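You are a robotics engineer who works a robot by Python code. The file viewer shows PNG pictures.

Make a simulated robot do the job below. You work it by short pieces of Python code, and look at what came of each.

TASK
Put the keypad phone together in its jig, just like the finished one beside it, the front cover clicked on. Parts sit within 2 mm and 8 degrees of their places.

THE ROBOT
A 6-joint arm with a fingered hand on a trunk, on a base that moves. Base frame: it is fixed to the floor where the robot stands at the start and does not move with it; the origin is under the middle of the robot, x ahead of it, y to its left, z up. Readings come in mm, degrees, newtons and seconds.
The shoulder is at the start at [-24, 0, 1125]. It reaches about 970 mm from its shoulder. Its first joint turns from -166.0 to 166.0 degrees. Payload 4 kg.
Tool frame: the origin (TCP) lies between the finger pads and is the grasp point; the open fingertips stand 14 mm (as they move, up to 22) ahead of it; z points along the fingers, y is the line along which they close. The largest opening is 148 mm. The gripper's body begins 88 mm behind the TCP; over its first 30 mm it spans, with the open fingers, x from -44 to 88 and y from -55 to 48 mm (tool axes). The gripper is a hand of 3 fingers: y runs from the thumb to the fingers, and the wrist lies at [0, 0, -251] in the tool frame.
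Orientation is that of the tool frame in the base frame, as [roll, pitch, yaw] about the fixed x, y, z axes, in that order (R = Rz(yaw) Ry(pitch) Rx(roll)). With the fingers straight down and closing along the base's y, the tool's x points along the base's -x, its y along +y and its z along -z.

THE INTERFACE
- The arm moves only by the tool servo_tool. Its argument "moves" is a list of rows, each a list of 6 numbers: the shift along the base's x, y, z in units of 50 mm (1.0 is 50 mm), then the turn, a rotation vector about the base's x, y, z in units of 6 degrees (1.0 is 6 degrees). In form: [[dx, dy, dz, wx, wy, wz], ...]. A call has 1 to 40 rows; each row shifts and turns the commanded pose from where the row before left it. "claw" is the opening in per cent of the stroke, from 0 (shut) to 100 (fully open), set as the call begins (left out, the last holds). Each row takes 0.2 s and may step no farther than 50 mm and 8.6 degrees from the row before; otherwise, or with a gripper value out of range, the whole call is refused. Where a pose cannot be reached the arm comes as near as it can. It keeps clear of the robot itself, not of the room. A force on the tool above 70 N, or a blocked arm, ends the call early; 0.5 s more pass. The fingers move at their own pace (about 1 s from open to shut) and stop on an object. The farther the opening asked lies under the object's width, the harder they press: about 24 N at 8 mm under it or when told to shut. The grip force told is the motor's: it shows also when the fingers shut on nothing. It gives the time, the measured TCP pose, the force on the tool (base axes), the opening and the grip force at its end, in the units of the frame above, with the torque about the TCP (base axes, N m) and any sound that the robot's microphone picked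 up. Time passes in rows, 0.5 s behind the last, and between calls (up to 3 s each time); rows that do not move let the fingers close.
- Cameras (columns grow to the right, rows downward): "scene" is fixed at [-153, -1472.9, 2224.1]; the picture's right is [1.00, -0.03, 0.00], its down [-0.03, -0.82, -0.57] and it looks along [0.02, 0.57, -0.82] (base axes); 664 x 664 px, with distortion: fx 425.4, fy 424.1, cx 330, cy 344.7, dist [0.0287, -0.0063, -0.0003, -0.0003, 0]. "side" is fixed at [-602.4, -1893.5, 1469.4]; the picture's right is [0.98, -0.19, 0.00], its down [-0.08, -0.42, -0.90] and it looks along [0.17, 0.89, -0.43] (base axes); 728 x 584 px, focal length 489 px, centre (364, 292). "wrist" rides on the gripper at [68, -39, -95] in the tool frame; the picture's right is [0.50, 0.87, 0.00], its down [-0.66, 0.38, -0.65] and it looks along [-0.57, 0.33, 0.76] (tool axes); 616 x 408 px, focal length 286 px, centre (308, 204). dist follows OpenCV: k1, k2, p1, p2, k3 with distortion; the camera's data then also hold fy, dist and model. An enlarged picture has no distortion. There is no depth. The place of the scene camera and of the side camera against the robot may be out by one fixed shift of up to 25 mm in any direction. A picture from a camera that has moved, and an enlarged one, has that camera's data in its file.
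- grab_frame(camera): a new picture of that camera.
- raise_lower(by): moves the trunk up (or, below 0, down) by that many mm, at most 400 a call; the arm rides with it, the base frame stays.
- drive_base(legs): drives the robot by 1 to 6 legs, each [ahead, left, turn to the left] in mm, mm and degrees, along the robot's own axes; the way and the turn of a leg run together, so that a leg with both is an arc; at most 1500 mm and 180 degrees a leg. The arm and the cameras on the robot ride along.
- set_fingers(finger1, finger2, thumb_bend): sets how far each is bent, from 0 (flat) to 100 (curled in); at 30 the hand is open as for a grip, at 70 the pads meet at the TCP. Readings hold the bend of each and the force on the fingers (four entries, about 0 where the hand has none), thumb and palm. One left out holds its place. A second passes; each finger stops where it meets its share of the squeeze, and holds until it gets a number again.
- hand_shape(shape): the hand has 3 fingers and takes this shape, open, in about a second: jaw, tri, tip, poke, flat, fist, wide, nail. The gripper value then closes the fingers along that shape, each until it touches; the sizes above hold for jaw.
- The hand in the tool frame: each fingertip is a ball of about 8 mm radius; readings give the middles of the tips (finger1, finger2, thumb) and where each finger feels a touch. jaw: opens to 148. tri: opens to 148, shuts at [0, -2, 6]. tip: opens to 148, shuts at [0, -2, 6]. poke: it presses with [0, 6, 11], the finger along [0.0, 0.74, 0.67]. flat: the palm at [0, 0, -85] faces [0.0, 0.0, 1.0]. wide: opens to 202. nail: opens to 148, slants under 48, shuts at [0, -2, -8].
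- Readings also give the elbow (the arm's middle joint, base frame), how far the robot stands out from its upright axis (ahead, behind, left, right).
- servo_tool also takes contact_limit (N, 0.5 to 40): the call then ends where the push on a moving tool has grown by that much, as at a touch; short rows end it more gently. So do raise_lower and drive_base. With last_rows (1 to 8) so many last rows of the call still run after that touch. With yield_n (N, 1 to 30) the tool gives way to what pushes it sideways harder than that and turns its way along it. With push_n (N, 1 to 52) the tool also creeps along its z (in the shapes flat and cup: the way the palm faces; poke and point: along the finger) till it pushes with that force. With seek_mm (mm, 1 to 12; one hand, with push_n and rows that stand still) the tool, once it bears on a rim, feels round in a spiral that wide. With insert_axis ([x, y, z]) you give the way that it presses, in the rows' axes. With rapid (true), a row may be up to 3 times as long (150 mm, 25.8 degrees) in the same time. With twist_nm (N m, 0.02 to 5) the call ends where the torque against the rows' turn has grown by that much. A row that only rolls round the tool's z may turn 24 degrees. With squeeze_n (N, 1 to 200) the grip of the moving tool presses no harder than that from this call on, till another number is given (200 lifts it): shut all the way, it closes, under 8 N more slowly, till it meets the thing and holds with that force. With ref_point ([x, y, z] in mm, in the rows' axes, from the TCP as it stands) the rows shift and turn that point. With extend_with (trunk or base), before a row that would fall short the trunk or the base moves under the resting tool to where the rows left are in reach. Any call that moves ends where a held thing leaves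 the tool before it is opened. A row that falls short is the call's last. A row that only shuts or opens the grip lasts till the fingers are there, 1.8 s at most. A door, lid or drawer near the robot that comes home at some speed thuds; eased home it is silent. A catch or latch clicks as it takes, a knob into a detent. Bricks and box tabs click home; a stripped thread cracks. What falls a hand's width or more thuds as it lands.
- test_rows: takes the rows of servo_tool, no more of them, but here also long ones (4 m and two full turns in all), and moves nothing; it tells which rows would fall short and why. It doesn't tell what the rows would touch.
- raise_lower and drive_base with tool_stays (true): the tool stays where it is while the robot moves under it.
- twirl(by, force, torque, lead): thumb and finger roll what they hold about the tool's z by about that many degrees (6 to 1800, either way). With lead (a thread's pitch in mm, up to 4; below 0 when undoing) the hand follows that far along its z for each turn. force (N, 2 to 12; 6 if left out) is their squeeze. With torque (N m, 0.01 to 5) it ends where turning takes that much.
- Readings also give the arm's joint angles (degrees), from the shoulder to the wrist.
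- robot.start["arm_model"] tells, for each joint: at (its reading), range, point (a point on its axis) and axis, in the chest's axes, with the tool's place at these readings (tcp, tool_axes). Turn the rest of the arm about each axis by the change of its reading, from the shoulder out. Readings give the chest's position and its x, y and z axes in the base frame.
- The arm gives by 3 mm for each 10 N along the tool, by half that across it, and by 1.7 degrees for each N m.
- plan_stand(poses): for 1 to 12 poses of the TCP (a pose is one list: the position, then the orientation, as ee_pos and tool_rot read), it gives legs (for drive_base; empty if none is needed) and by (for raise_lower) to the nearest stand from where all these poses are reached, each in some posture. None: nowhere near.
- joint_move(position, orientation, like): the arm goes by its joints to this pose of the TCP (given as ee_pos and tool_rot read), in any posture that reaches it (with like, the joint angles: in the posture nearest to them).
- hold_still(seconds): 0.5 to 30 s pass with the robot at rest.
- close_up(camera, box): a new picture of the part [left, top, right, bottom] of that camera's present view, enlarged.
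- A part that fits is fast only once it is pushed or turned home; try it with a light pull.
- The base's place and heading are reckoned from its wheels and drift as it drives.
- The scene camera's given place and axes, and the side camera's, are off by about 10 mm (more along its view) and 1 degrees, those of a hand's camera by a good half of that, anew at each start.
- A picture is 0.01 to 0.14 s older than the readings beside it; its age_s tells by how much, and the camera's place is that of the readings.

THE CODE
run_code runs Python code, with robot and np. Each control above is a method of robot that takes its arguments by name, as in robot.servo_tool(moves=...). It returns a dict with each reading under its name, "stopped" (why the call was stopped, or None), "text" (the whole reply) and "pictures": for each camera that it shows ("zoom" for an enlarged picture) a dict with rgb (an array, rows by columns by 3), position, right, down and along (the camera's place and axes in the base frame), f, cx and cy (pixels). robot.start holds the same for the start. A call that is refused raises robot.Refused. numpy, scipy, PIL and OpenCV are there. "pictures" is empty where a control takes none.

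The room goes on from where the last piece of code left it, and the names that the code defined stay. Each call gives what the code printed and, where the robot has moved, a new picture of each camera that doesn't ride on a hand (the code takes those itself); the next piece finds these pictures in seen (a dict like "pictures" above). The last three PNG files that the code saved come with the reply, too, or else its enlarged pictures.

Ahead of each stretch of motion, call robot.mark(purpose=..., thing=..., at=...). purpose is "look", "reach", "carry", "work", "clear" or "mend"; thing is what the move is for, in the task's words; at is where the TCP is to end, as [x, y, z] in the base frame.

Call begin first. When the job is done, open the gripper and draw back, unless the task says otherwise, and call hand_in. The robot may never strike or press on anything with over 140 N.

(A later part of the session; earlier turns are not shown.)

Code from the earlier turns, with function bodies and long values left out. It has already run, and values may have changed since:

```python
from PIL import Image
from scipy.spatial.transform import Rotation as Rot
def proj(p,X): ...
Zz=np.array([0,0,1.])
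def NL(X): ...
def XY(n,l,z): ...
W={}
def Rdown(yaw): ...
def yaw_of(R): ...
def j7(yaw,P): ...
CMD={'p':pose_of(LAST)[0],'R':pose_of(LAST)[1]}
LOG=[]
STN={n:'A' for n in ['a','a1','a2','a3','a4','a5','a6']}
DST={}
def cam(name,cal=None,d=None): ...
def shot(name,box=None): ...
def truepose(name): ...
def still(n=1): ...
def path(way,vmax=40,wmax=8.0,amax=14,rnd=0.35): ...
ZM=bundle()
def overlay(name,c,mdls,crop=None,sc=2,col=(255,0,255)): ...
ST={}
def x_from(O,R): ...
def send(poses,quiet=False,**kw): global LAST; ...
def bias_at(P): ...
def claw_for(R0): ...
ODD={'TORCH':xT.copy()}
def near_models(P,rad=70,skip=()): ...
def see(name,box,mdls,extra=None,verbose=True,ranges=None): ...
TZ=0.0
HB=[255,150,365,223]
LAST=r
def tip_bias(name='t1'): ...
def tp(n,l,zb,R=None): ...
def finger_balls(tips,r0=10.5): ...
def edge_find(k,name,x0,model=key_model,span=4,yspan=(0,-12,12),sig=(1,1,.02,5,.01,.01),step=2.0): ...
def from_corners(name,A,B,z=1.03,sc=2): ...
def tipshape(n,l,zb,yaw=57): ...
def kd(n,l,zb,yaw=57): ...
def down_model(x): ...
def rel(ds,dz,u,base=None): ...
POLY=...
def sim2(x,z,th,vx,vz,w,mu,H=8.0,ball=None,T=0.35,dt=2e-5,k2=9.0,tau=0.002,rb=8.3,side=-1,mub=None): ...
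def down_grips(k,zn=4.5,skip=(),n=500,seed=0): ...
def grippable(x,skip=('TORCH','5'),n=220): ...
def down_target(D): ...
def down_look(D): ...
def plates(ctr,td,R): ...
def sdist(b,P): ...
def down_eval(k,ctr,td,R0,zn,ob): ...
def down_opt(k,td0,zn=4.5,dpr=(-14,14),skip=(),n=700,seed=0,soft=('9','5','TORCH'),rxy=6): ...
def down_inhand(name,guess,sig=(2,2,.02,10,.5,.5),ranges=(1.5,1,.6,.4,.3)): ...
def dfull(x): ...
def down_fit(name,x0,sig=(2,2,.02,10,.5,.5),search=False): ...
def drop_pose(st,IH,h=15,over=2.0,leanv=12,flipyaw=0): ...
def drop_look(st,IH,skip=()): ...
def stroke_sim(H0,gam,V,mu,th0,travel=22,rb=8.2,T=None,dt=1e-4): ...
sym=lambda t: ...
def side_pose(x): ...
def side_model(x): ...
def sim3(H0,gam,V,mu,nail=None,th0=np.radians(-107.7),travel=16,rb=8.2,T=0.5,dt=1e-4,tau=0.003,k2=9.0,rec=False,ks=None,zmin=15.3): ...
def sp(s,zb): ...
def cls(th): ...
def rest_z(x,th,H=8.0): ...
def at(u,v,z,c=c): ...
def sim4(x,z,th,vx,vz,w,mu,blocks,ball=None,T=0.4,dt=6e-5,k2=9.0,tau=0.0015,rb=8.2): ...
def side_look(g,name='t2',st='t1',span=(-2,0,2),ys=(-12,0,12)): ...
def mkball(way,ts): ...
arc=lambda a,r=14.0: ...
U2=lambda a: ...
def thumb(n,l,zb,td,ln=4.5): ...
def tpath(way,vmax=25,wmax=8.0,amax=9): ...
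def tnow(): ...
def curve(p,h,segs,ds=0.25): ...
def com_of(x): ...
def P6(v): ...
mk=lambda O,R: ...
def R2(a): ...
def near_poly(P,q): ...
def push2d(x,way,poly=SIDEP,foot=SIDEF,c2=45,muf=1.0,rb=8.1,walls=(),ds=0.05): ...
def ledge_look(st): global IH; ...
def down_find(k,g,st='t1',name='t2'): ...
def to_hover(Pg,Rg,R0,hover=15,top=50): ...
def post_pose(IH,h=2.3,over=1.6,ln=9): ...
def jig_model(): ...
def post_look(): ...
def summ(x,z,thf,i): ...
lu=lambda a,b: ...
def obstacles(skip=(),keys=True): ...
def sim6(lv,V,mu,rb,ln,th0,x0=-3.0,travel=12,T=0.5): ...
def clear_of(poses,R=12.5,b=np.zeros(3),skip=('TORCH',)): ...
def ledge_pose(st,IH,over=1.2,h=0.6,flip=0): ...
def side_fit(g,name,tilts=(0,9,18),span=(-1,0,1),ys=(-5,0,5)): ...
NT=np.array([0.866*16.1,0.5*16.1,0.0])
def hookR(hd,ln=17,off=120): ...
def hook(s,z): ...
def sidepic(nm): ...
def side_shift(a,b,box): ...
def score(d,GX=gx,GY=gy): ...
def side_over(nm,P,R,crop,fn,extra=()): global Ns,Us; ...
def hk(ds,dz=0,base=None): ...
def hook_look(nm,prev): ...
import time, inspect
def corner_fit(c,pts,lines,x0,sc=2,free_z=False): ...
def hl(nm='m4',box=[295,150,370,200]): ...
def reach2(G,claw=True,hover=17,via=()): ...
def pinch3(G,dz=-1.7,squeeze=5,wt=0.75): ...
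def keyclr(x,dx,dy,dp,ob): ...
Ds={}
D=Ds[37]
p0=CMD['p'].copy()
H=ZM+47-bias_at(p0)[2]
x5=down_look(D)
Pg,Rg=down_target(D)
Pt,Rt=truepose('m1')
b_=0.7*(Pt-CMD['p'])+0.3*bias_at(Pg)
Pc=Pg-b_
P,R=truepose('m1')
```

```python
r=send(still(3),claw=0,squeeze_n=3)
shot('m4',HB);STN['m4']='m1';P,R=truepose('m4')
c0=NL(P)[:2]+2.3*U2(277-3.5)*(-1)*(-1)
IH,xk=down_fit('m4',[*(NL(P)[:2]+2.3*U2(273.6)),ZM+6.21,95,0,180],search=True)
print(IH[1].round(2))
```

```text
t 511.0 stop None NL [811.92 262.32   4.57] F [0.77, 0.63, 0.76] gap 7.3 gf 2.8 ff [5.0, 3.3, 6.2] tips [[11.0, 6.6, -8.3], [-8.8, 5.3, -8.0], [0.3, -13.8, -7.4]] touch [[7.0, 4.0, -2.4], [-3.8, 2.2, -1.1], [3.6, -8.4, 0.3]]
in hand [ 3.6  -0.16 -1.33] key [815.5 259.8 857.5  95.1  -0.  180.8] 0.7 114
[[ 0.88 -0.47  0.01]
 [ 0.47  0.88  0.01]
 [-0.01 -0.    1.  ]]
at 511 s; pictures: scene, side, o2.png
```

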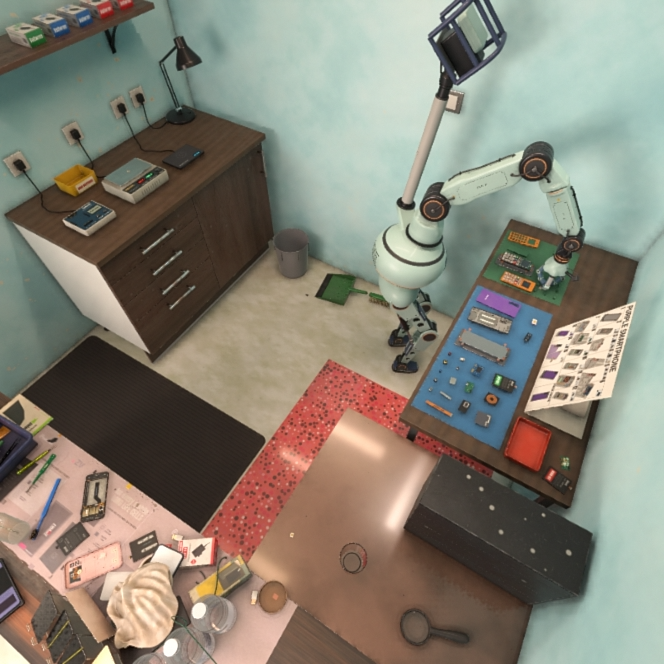

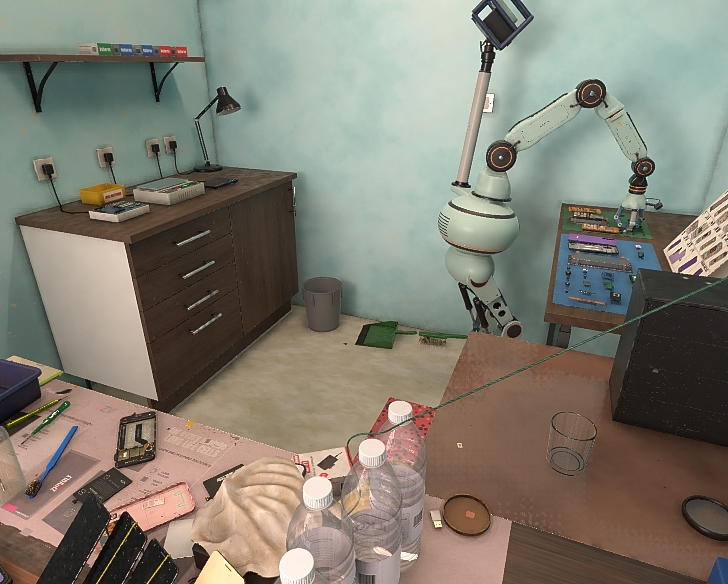

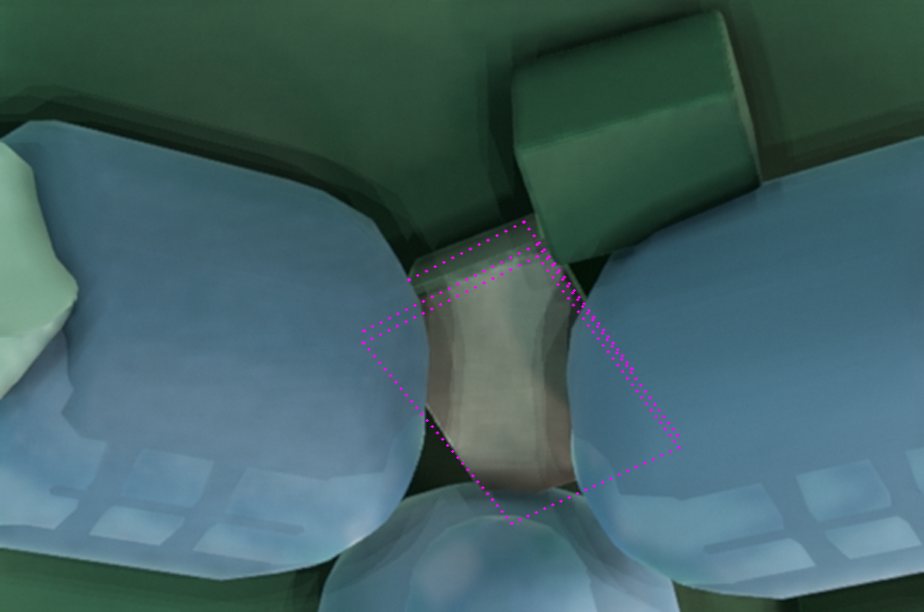

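```python
p0=CMD['p'].copy();robot.mark(purpose='mend',thing='key 5, to be tipped over a stand edge',at=(p0+Zz*12).tolist())
r=send([(p0+Zz*h,CMD['R']) for h in (1.2,3.2,6,9.5,12)])
shot('m4',HB);DST['m4']=np.zeros(6);P,R=truepose('m4')
IH2,xk=down_fit('m4',x_from(P+R@IH[0],R@IH[1]),sig=(2,2,.5,10,3,3),search=True)
print(IH2[1].round(2))
```

```text
t 512.3 stop None NL [813.47 260.11  16.37] F [-0.3, 0.4, -0.2] gap 7.0 gf 3.0 ff [8.3, 4.4, 5.1] tips [[10.4, 6.7, -7.5], [-8.8, 5.3, -8.0], [0.3, -13.8, -7.4]] touch [[8.1, 2.6, 0.1], [-5.6, 1.8, -1.7], [3.9, -8.7, 0.2]]
in hand [ 3.71 -0.48 -1.14] key [ 816.4  258.   868.3   84.9    5.8 -180. ] 0.87 124
[[ 0.82 -0.57 -0.  ]
 [ 0.57  0.82 -0.  ]
 [ 0.   -0.    1.  ]]
at 512 s; pictures: scene, side, o2.png
```

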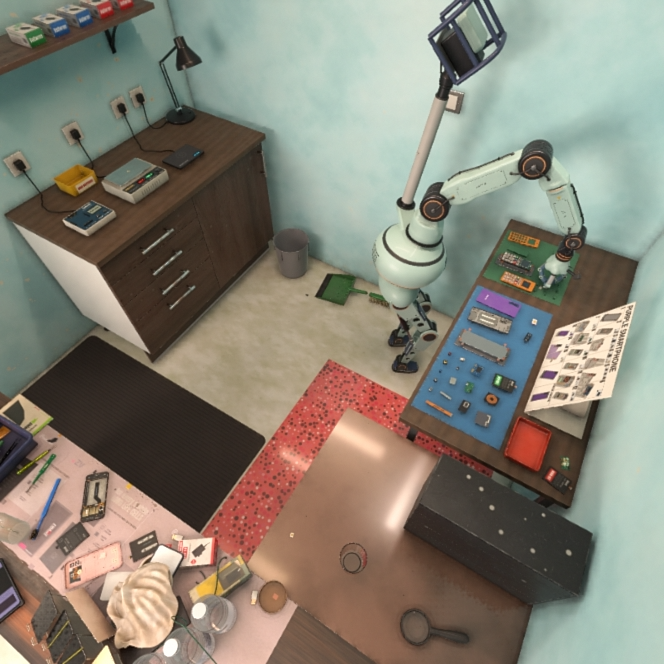

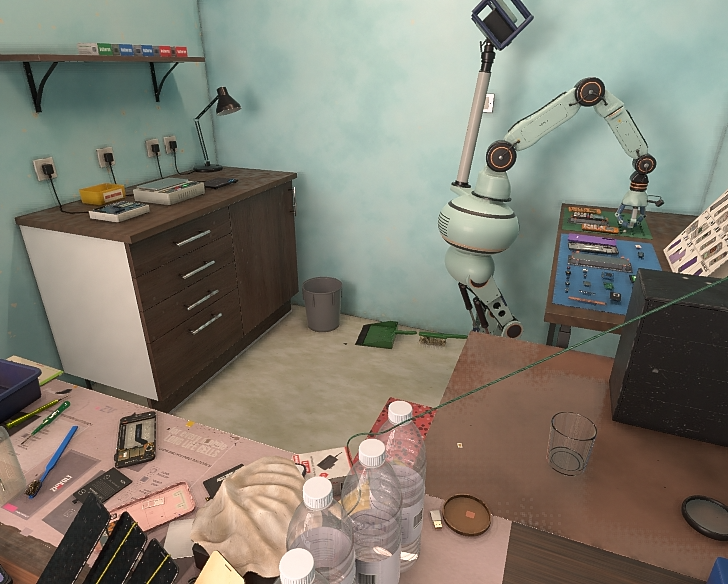

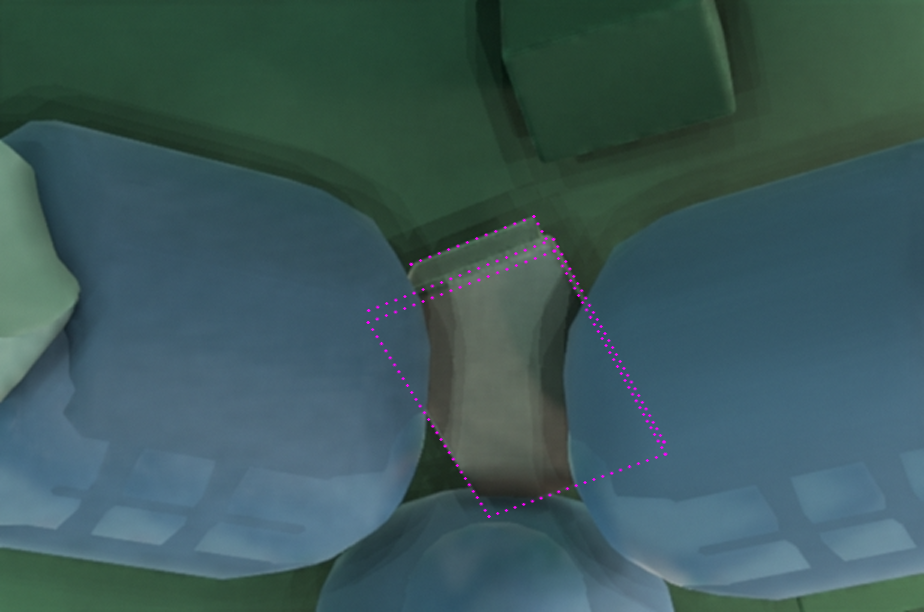

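```python
IH=IH2
for fl in (0,180):
    Pt,Rt=ledge_pose((0,0),IH,over=0.9,h=1.8,flip=fl);print(fl,NL(Pt)-[0,0,ZM],(yaw_of(Rt)-237)%360,j7(yaw_of(Rt),Pt))
    if abs((yaw_of(Rt)-237)%360-100)<40: Pl,Rl=Pt,Rt
b_=np.array([-0.6,-0.6,0.]);print(bias_at(Pl));b_=0.5*b_+0.5*bias_at(Pl)
robot.mark(purpose='mend',thing='key 5, to be tipped over a stand edge',at=Pl.tolist())
p0=CMD['p'].copy();Pc=Pl-b_
poses=path([(np.r_[(0.85*p0+0.15*Pc)[:2],ZM+24],Rdown(yaw_of(CMD['R'])+8)),(np.r_[Pc[:2],ZM+22],Rl),(Pc,Rl)],vmax=20,amax=4.5,wmax=6);print(len(poses),yaw_of(CMD['R']),yaw_of(Rl))
send(poses)
e=ledge_look((0,0))
```

```text
0 [786.45 411.46  14.87] 281.0856337281118 -78.04803686938499
180 [779.34 409.09  14.87] 101.08563372811182 102.03519572783446
[-0.4  -0.63 -0.04]
16 -89.39520134693153 -21.914366271888174
t 516.0 stop None NL [781.53 408.81  13.47] F [0.1, 0.4, -0.3] gap 7.1 gf 3.0 ff [9.0, 4.6, 5.0] tips [[10.4, 6.7, -7.5], [-8.8, 5.3, -8.0], [0.3, -13.8, -7.4]] touch [[7.0, 2.9, -1.2], [-4.2, 1.8, -1.0], [4.0, -9.0, 0.3]]
loc m1 n 69 inl 0.34 d [-0.97  1.41  1.09  0.04  0.13 -0.06] | true-cmd [ 0.34 -0.14 -0.65]
in-hand change [-0.14 -0.01  0.37 -3.57 -0.34 -2.18] 0.97 155 {'over': 0.87, 'along': 0.74, 'h': 0.8, 'yaw': 1.88} TCP [779.79 409.94  14.23]
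at 516 s; pictures: scene, side, o1.png
```

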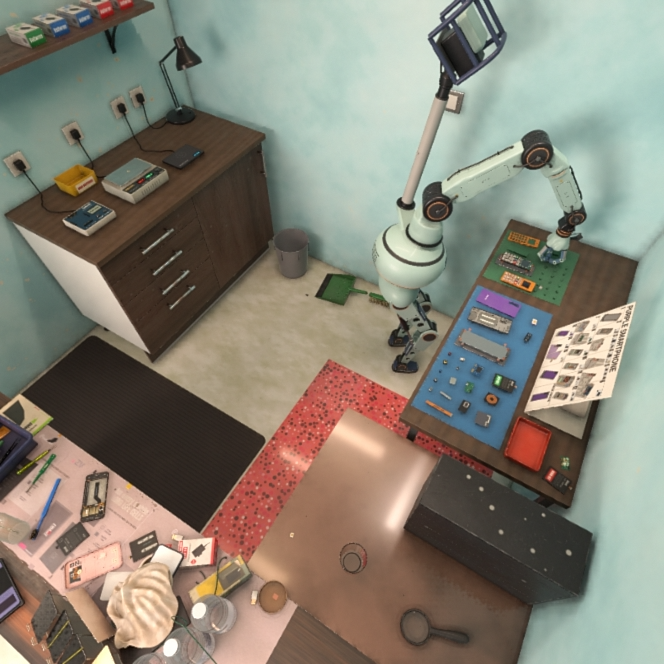

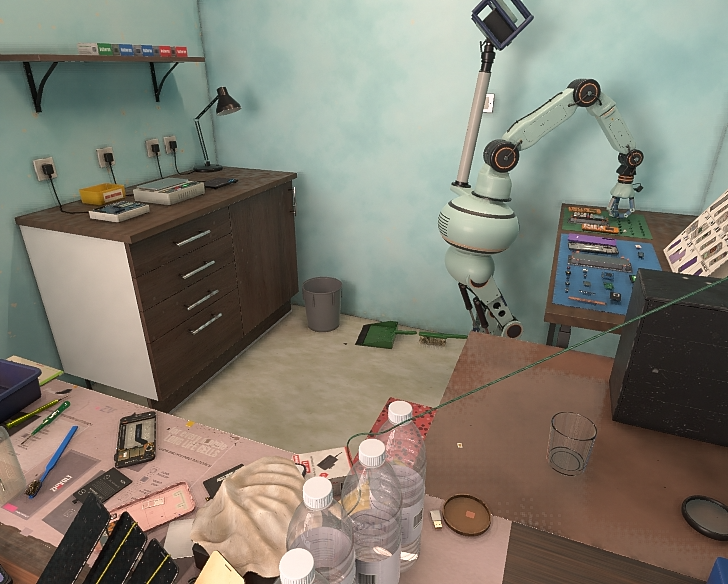

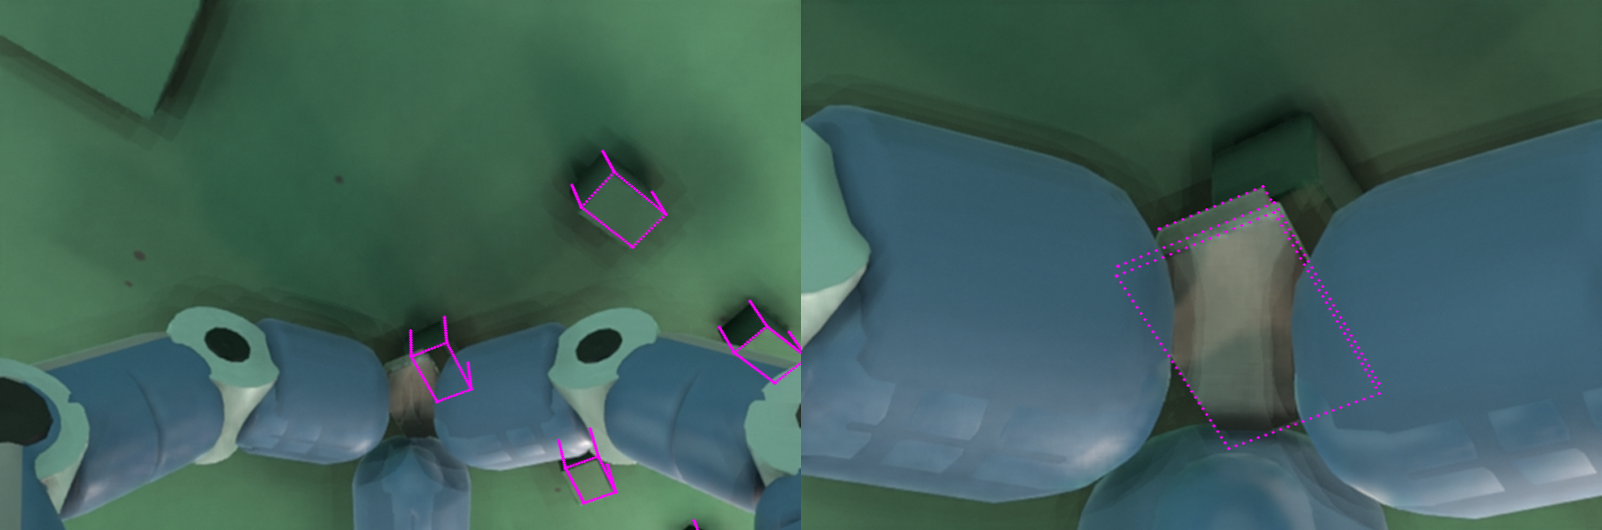

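```python
print(claw_for(21))
r=send(still(3),claw=17.56756756756757)
see('m1',[160,45,460,244],near_models(XY(786,408,ZM),rad=85))
c=cam('m1');uv=proj(dict(c,f=286.2,cx=308,cy=204),XY(777,413.5,ZM+5))[0]
shot('m4',[uv[0]-52,uv[1]-34.5,uv[0]+52,uv[1]+34.5]);STN['m4']='m1'
Image.fromarray(W['m4']['rgb']).resize((1232,816),Image.LANCZOS).save('o1.png')
sidepic('sF');Image.fromarray(W['sF']['rgb'][230:400,230:450]).resize((880,680),Image.LANCZOS).save('o3.png')
```

```text
17.56756756756757
t 517.5 stop None NL [781.39 408.47  13.67] F [-0.03, 0.09, -0.04] gap 25.7 gf 0.1 ff [0.0, 0.0, 0.0] tips [[17.4, 11.0, -8.2], [-18.5, 11.3, -7.7], [-0.5, -21.3, -7.9]] touch None
loc m1 n 88 inl 0.29 d [-0.35  1.02  0.92  0.03 -0.1  -0.06] | true-cmd [ 0.8  -0.7  -0.66]
at 518 s; pictures: scene, side, o1.png, o3.png
```

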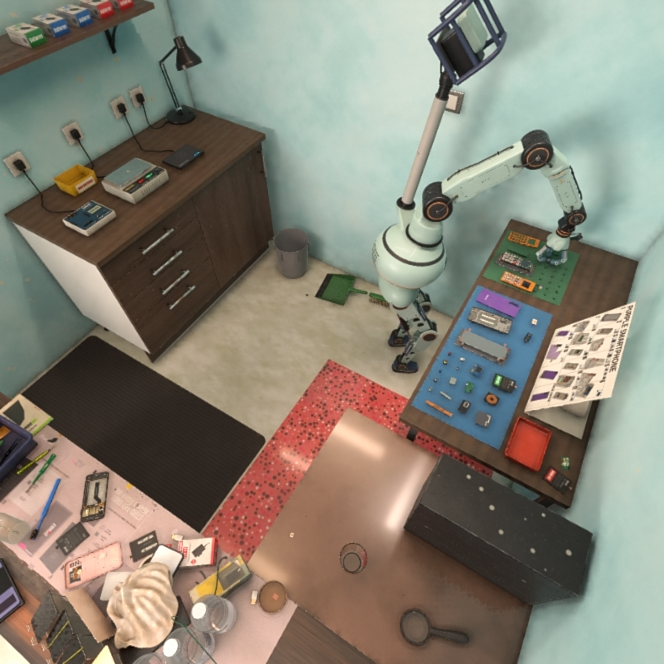

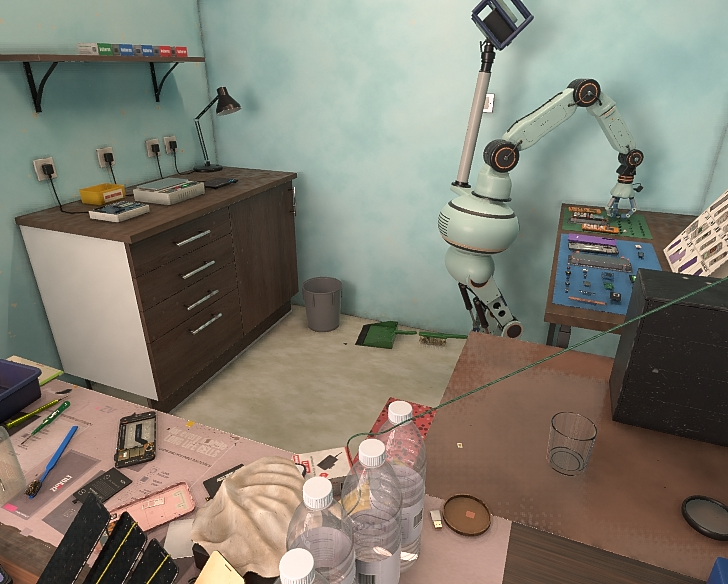

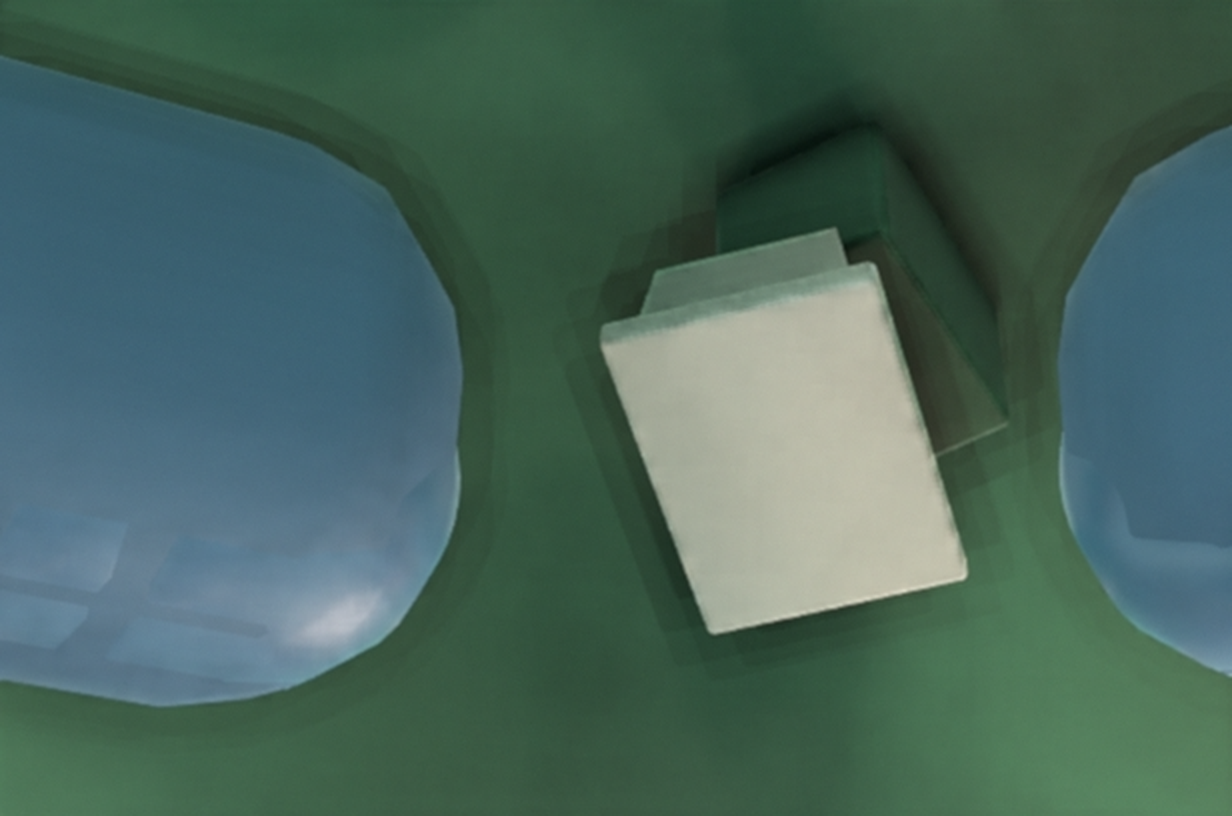

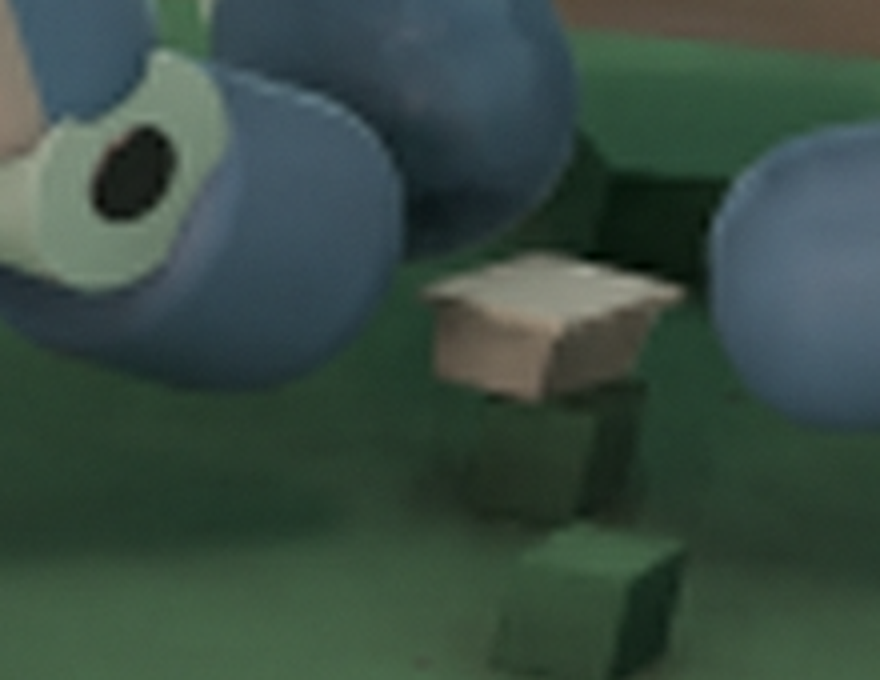

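```python
xs=edge_find('5','m4',[783.5,410,ZM+8+6.21,-30,0,180],model=dfull,span=3);print(xs-[0,0,ZM,0,0,0])
s=ST[(0,0)];ux=U2(s[2]);d=xs[:2]-s[:2];print('over',-d@ux-3.3,'along',d@[-ux[1],ux[0]],'yaw',xs[3]-s[2])
st_m=[m for m in near_models(XY(786,408,ZM),rad=15)]
Image.fromarray(overlay('m4',cam('m4'),[dfull(xs)]+st_m,sc=1.8)).save('o1.png')
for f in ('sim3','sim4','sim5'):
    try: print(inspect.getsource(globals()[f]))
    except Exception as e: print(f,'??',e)
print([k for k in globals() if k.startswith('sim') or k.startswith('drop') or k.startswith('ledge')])
```

```text
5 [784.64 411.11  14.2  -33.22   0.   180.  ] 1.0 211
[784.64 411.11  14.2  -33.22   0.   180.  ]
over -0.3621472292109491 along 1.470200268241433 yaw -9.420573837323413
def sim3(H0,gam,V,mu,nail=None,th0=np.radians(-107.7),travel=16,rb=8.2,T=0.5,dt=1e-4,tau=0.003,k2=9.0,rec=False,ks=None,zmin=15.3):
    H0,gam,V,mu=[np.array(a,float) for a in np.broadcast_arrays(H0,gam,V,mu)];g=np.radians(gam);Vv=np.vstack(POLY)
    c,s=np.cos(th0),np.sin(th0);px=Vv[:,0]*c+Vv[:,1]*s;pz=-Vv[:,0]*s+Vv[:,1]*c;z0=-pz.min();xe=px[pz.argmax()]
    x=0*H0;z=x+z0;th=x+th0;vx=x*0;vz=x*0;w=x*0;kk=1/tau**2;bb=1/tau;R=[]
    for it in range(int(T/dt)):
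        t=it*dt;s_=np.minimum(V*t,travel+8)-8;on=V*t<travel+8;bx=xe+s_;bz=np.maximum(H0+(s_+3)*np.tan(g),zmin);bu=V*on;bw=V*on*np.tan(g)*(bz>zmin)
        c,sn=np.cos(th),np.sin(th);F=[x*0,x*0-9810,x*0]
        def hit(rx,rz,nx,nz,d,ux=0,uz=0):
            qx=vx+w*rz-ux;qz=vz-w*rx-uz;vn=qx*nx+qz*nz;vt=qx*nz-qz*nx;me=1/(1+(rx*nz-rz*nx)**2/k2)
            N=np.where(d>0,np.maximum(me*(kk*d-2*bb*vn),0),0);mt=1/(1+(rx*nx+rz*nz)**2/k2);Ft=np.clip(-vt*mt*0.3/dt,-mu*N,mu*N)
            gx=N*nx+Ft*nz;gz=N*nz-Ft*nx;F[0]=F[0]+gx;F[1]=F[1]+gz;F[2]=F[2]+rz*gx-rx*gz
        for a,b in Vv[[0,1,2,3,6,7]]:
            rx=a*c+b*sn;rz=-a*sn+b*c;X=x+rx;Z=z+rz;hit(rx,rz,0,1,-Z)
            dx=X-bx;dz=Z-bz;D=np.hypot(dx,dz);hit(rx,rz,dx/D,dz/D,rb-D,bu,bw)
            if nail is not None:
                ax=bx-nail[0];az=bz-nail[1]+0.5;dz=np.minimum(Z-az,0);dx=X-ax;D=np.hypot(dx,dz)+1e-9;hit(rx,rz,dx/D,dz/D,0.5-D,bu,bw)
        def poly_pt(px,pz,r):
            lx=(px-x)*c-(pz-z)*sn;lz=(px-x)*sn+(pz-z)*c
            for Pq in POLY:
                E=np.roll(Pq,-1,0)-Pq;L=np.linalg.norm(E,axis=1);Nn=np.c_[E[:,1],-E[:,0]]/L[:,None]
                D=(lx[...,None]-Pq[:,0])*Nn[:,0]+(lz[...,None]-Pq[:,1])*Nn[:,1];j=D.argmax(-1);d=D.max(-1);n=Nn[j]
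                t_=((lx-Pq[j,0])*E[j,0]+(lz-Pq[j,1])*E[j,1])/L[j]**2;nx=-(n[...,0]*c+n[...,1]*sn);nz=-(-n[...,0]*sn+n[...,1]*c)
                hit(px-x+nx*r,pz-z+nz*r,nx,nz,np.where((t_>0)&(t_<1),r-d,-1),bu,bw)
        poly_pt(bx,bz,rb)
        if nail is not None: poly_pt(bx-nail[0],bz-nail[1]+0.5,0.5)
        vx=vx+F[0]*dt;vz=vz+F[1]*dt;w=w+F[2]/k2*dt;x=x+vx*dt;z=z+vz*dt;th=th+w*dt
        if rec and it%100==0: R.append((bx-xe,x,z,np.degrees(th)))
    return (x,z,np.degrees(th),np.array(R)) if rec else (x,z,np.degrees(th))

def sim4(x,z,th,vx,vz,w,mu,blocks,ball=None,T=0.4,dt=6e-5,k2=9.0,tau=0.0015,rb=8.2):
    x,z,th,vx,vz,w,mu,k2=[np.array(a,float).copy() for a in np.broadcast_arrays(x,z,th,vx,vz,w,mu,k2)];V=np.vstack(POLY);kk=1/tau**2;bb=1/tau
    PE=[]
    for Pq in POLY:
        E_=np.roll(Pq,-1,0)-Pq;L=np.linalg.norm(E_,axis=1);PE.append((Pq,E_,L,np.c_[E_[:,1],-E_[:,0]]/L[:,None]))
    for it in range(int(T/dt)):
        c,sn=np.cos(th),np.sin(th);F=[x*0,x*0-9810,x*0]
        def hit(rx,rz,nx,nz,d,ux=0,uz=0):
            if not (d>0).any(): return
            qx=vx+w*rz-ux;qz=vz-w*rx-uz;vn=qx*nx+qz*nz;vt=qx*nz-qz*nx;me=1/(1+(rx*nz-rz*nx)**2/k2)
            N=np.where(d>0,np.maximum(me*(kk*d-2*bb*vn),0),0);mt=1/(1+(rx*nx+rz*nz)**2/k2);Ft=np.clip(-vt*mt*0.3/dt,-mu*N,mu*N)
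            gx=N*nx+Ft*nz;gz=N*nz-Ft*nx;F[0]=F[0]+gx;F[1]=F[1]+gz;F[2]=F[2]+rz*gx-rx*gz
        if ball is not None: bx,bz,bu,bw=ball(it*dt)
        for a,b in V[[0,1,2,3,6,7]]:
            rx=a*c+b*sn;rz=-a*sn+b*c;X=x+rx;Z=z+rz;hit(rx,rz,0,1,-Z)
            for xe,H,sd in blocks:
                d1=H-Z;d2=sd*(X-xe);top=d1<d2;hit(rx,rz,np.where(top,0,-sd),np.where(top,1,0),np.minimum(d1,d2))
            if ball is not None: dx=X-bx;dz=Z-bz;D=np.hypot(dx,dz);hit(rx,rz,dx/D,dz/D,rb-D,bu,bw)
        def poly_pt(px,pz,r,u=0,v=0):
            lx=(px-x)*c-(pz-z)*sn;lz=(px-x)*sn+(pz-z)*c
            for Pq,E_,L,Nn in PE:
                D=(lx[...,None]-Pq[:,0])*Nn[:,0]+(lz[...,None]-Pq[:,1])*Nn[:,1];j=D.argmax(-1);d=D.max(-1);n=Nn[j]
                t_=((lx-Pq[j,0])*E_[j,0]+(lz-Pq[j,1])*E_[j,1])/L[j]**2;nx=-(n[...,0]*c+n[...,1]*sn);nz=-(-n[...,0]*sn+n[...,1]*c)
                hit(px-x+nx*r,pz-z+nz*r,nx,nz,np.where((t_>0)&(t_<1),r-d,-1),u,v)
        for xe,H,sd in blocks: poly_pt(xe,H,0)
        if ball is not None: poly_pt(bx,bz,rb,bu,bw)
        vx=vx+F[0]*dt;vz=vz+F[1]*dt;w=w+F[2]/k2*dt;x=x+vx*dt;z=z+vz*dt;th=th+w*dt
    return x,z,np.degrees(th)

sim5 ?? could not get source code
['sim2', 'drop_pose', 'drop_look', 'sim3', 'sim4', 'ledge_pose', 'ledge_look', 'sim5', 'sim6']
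at 518 s; pictures: o1.png
```

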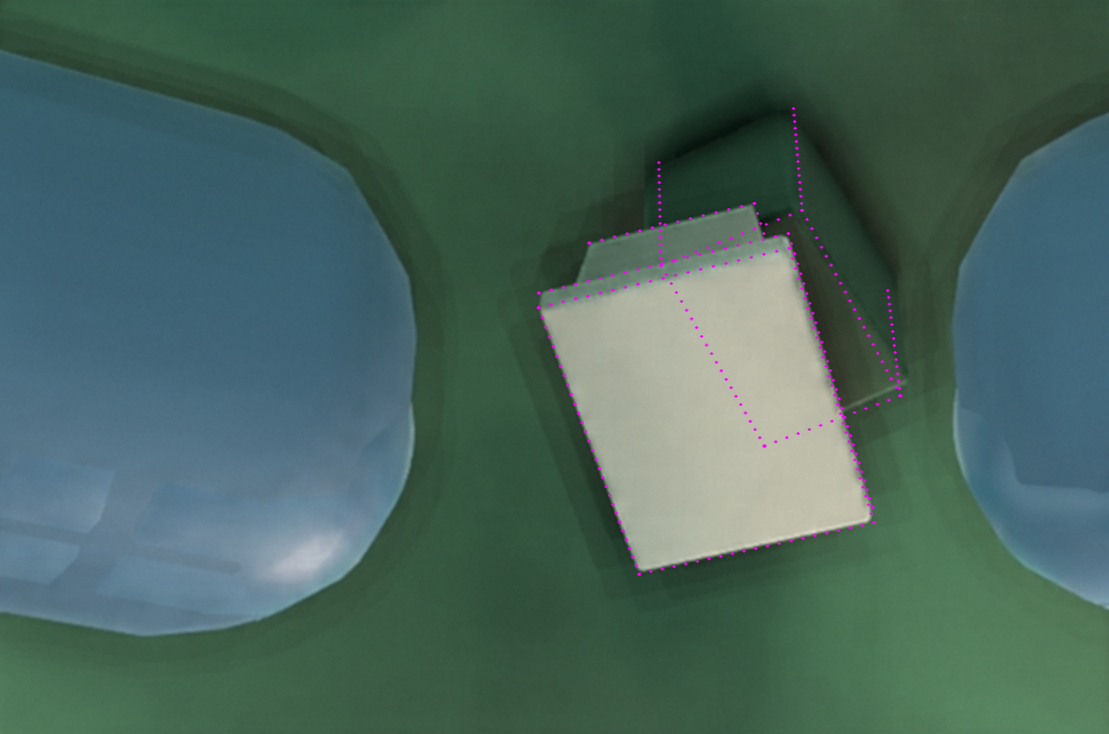

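```python
print(np.vstack(POLY).round(2))
lv,V,mu=np.meshgrid([9.,10.5,12.,13.2],[5,12,25,50],[0.4,0.7,1.0],indexing='ij')
zc=8-np.vstack(POLY)[:,1].max()*(-1)
zcom=8+np.vstack(POLY)[:,1].max()
def ball(t):
    bz=lv+7.7;x0=0.5+5.29+np.sqrt(8.0**2-(bz-14.21)**2)+0.2;s_=np.minimum(V*t,3.5);return x0-s_,bz,-V*(V*t<3.5),0*V
t0=time.time()
x_,z_,th=sim4(0.5+0*lv,zcom,np.pi,0,0,0,mu,[(0,8,1)],ball=ball,T=0.75,dt=8e-5,rb=8.0)
print(time.time()-t0)
for i in range(4): print(lv[i,0,0],[[f'{th[i,j,k]:.0f}/{x_[i,j,k]:.1f}' for k in range(3)] for j in range(4)])
```

```text
[[-5.29 -2.8 ]
 [ 5.29 -2.8 ]
 [ 5.29 -1.77]
 [-5.29 -1.77]
 [-4.15 -1.77]
 [ 4.15 -1.77]
 [ 3.64  3.41]
 [-3.64  3.41]]
7.411634922027588
9.0 [['107/-4.3', '99/-3.9', '97/-3.8'], ['108/-4.4', '99/-3.9', '98/-3.9'], ['108/-4.4', '99/-3.9', '99/-3.9'], ['99/-3.8', '99/-3.9', '99/-3.9']]
10.5 [['99/-3.8', '99/-3.9', '98/-3.8'], ['99/-3.8', '99/-3.9', '99/-3.9'], ['108/-4.4', '99/-3.9', '99/-3.9'], ['108/-4.4', '99/-3.9', '99/-3.9']]
12.0 [['107/-4.3', '99/-3.9', '99/-3.9'], ['108/-4.4', '99/-3.9', '99/-3.9'], ['108/-4.5', '99/-3.8', '99/-3.9'], ['108/-4.8', '108/-4.4', '99/-3.9']]
13.2 [['108/-4.8', '108/-4.3', '107/-4.3'], ['108/-4.8', '108/-4.5', '108/-4.4'], ['108/-4.8', '108/-4.6', '108/-4.5'], ['108/-4.9', '108/-4.4', '108/-4.4']]
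at 518 s; pictures: none, as the robot has not moved
```

```python
ZH=855.3;HB2=np.array([-0.55,-0.95,0])
def hookpose(nl,hd,dz=0):
    R=hookR(hd);P=XY(nl[0],nl[1],0)-R@NT-HB2;P[2]=ZH+dz;return P,R
s=ST[(0,0)];ux=U2(s[2]);uy=U2(s[2]+90);hd5=153.5
def at_edge(ins,lat): return s[:2]+ux*(ins-3.3)+uy*lat
A=hookpose(at_edge(12.8,0.3),hd5);B=hookpose(at_edge(6.6,0.8),hd5)
print('level',(A[0]+A[1]@NT)[2]-ZM, NL(A[0])-[0,0,ZM],NL(B[0])-[0,0,ZM])
# lean about the nail
P0,R0=CMD['p'].copy(),CMD['R'].copy();N0=P0+R0@NT;N1=A[0]+A[1]@NT;rv=Rot.from_matrix(A[1]@R0.T).as_rotvec();poses=[]
for t_,u_ in ((.12,.08),(.35,.25),(.62,.5),(.86,.75),(1,.93),(1,1)):
    R=Rot.from_rotvec(rv*t_).as_matrix()@R0;poses.append((N0+(N1-N0)*u_-R@NT,R))
poses+=[(A[0]+(B[0]-A[0])*t_,A[1]) for t_ in (.2,.42,.62,.82,1)]
print([(NL(p+R@NT)-[0,0,ZM]).round(1).tolist() for p,R in poses])
robot.mark(purpose='mend',thing='key 5, pushed off the stand edge onto its side',at=B[0].tolist())
send(poses);hl(box=[255,135,375,215])
```

```text
level 8.676447166529215 [781.72 412.98   3.97] [776.25 415.94   3.97]
[[794.7, 404.8, 14.4], [794.9, 405.0, 13.3], [795.1, 405.4, 11.8], [795.3, 405.7, 10.2], [795.4, 406.0, 9.1], [795.5, 406.1, 8.7], [794.4, 406.7, 8.7], [793.2, 407.4, 8.7], [792.1, 407.9, 8.7], [791.0, 408.5, 8.7], [790.0, 409.1, 8.7]]
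t 520.1 stop None NL [776.13 416.03   3.47] F [0.9, -1.6, 4.7] gap 24.9 gf 0.1 ff [0.0, 2.0, 2.7] tips [[17.4, 11.0, -8.2], [-17.6, 10.2, -7.6], [0.0, -20.2, -8.1]] touch [None, [-23.8, 8.1, -1.7], [-5.5, -23.0, -1.0]]
true-cmd [-0.34 -0.68 -0.39] 0.32 nail [790.11 408.39   8.38]
['contact_force: [0.9, -1.6, 4.7]', 'finger forces: [0.0, 2.0, 0.0, 0.1, 2.7, 0.0]', 'touch: [-, [-23.8, 8.1, -1.7], [-5.5, -23.0, -1.0]]']
at 520 s; pictures: scene, side, o1.png, o2.png
```

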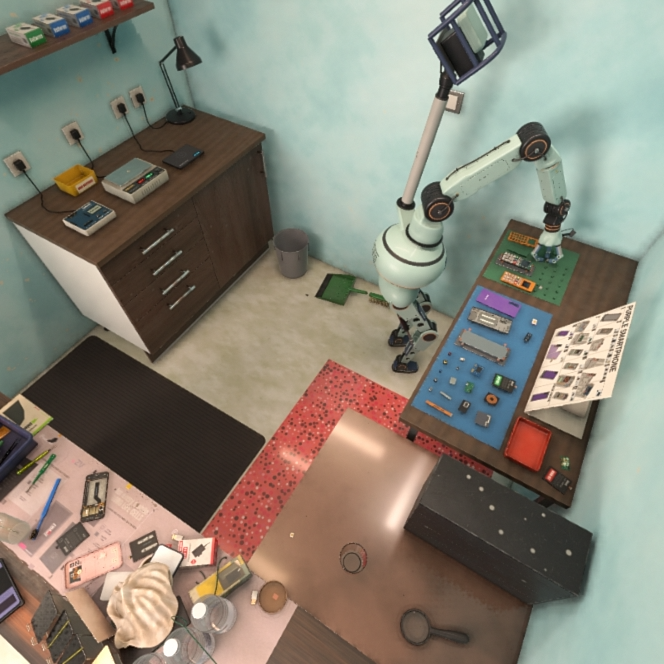

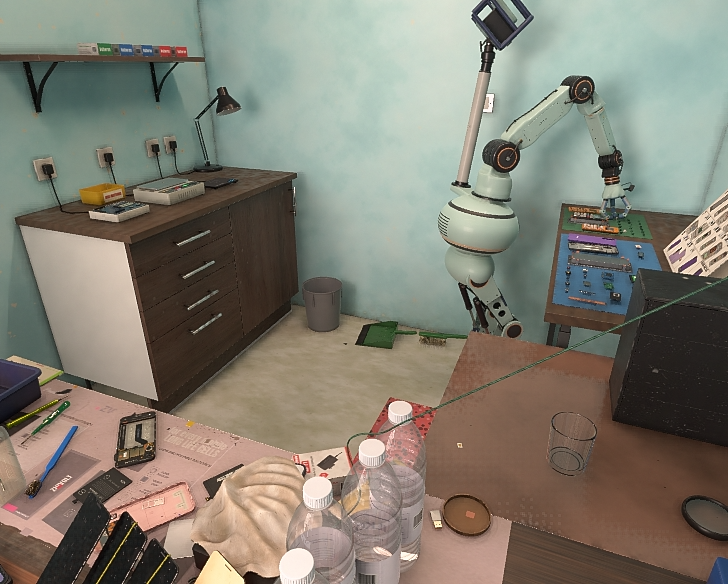

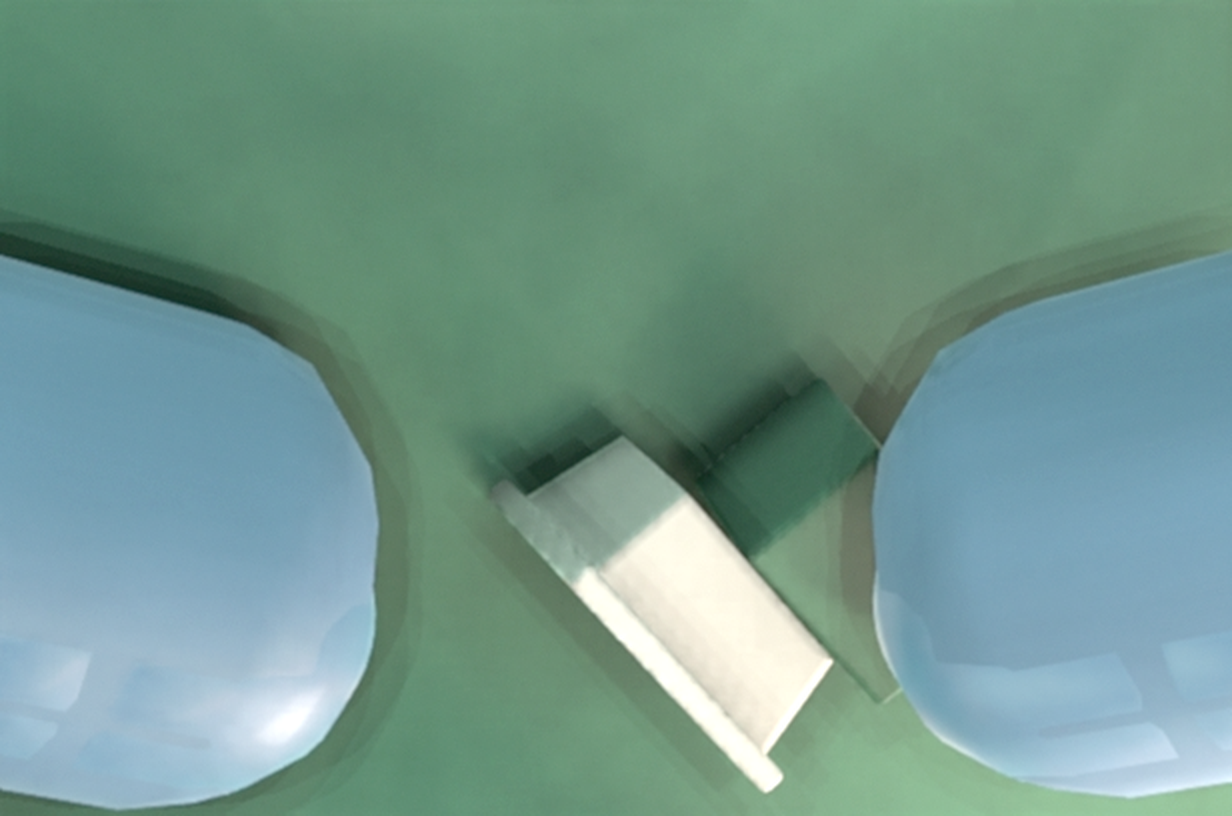

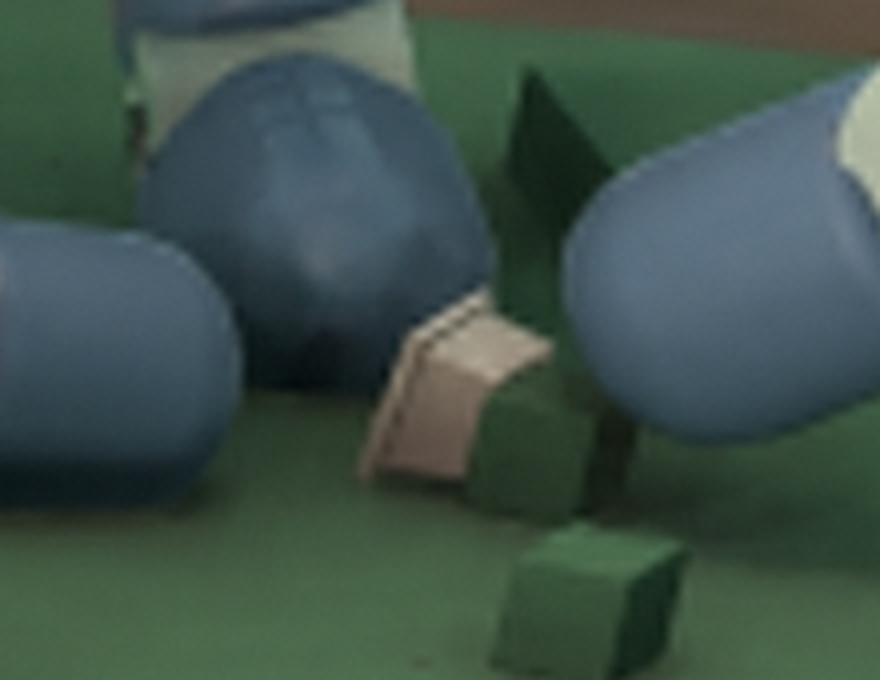

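```python
x,E5=side_fit(np.r_[778.3,413.5,-24],'m4',tilts=(9,14,18),span=(-1,0,1),ys=(-4,0,4))
P,R=truepose('m1');q=NL(P+R@NT)-[0,0,ZM];uK=U2(x[2]+180);print('nail',q,'s',(q[:2]-E5[:2])@uK,'lat',(q[:2]-E5[:2])@U2(x[2]+270),'pivot s',(q[:2]-x[:2])@uK)
print(LAST['ee_pos'],LAST['tool_rot'],[ (l[2]['ee_pos'],l[2]['tool_rot']) for l in LOG[278:283]])
```

```text
side [778.88 415.86 -20.46   7.53   0.     1.  ] 0.94 355 top edge [780.18 415.37  10.5 ]
nail [790.11 408.39   8.38] s -11.748079762891475 lat 3.0654500642368974 pivot s -13.135833774128315
[876.9, -76.0, 855.2] [171.3, -14.9, -28.1] [([869.2, -66.5, 855.7], [171.3, -14.7, -22.6]), ([865.8, -63.9, 857.2], [171.3, -14.7, -22.6]), ([861.5, -59.2, 868.8], [171.3, -14.6, -22.7]), ([866.6, -64.1, 855.9], [171.3, -14.7, -22.6]), ([862.7, -61.1, 854.7], [171.3, -14.7, -22.6])]
at 520 s; pictures: o2.png
```

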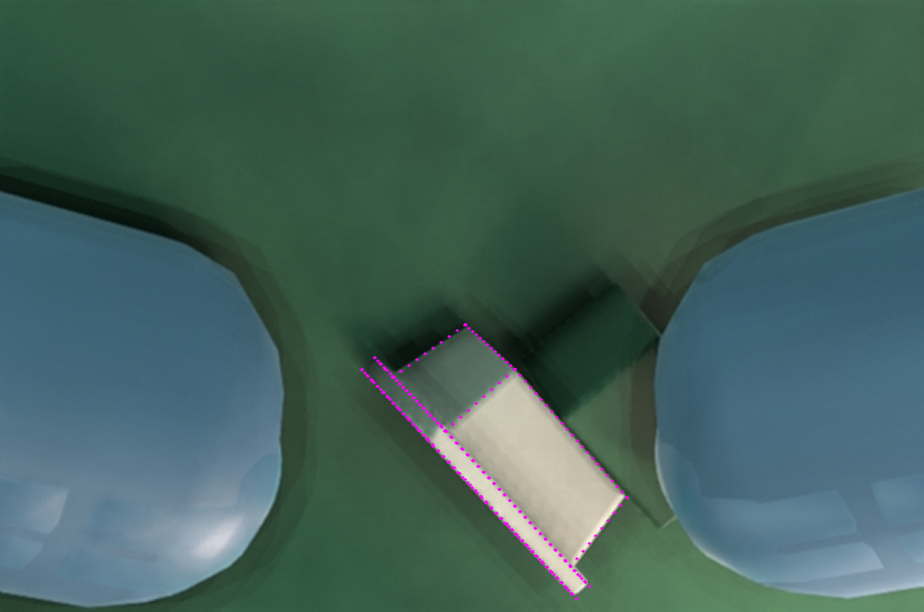

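```python
X5=x.copy();hd5=X5[2]+180;uK=U2(hd5)
def hp(xr,dz,lat=0,hd=None): return hookpose(X5[:2]+uK*xr+U2(hd5+90)*lat,hd5 if hd is None else hd,dz)
DZ=1.0
poses=[hp(-12.3,DZ*.8,2.3,154.8),hp(-10.5,DZ,1.3,156.8),hp(-8.3,DZ,0.5,158.5),hp(-6,DZ,0),hp(-3.8,DZ),hp(-1.7,DZ),hp(0.3,DZ),hp(1.9,DZ)]
robot.mark(purpose='mend',thing='key 5, rolled upright',at=poses[-1][0].tolist())
send(poses);hl()
```

```text
t 522.1 stop None NL [762.3  423.74   3.57] F [0.9, 0.1, 1.7] gap 27.1 gf 0.1 ff [1.7, 0.2, 0.1] tips [[18.0, 10.3, -8.7], [-18.7, 10.9, -7.9], [-0.1, -21.7, -8.7]] touch [[13.2, 10.8, -1.3], None, None]
true-cmd [-0.24  0.17 -0.42] 0.31 nail [776.74 417.66   9.31]
['contact_force: [0.9, 0.1, 1.7]', 'finger forces: [1.7, 0.2, 0.1, 0.0, 0.1, 0.1]', 'touch: [[13.2, 10.8, -1.3], -, -]']
at 522 s; pictures: scene, side, o1.png, o2.png
```

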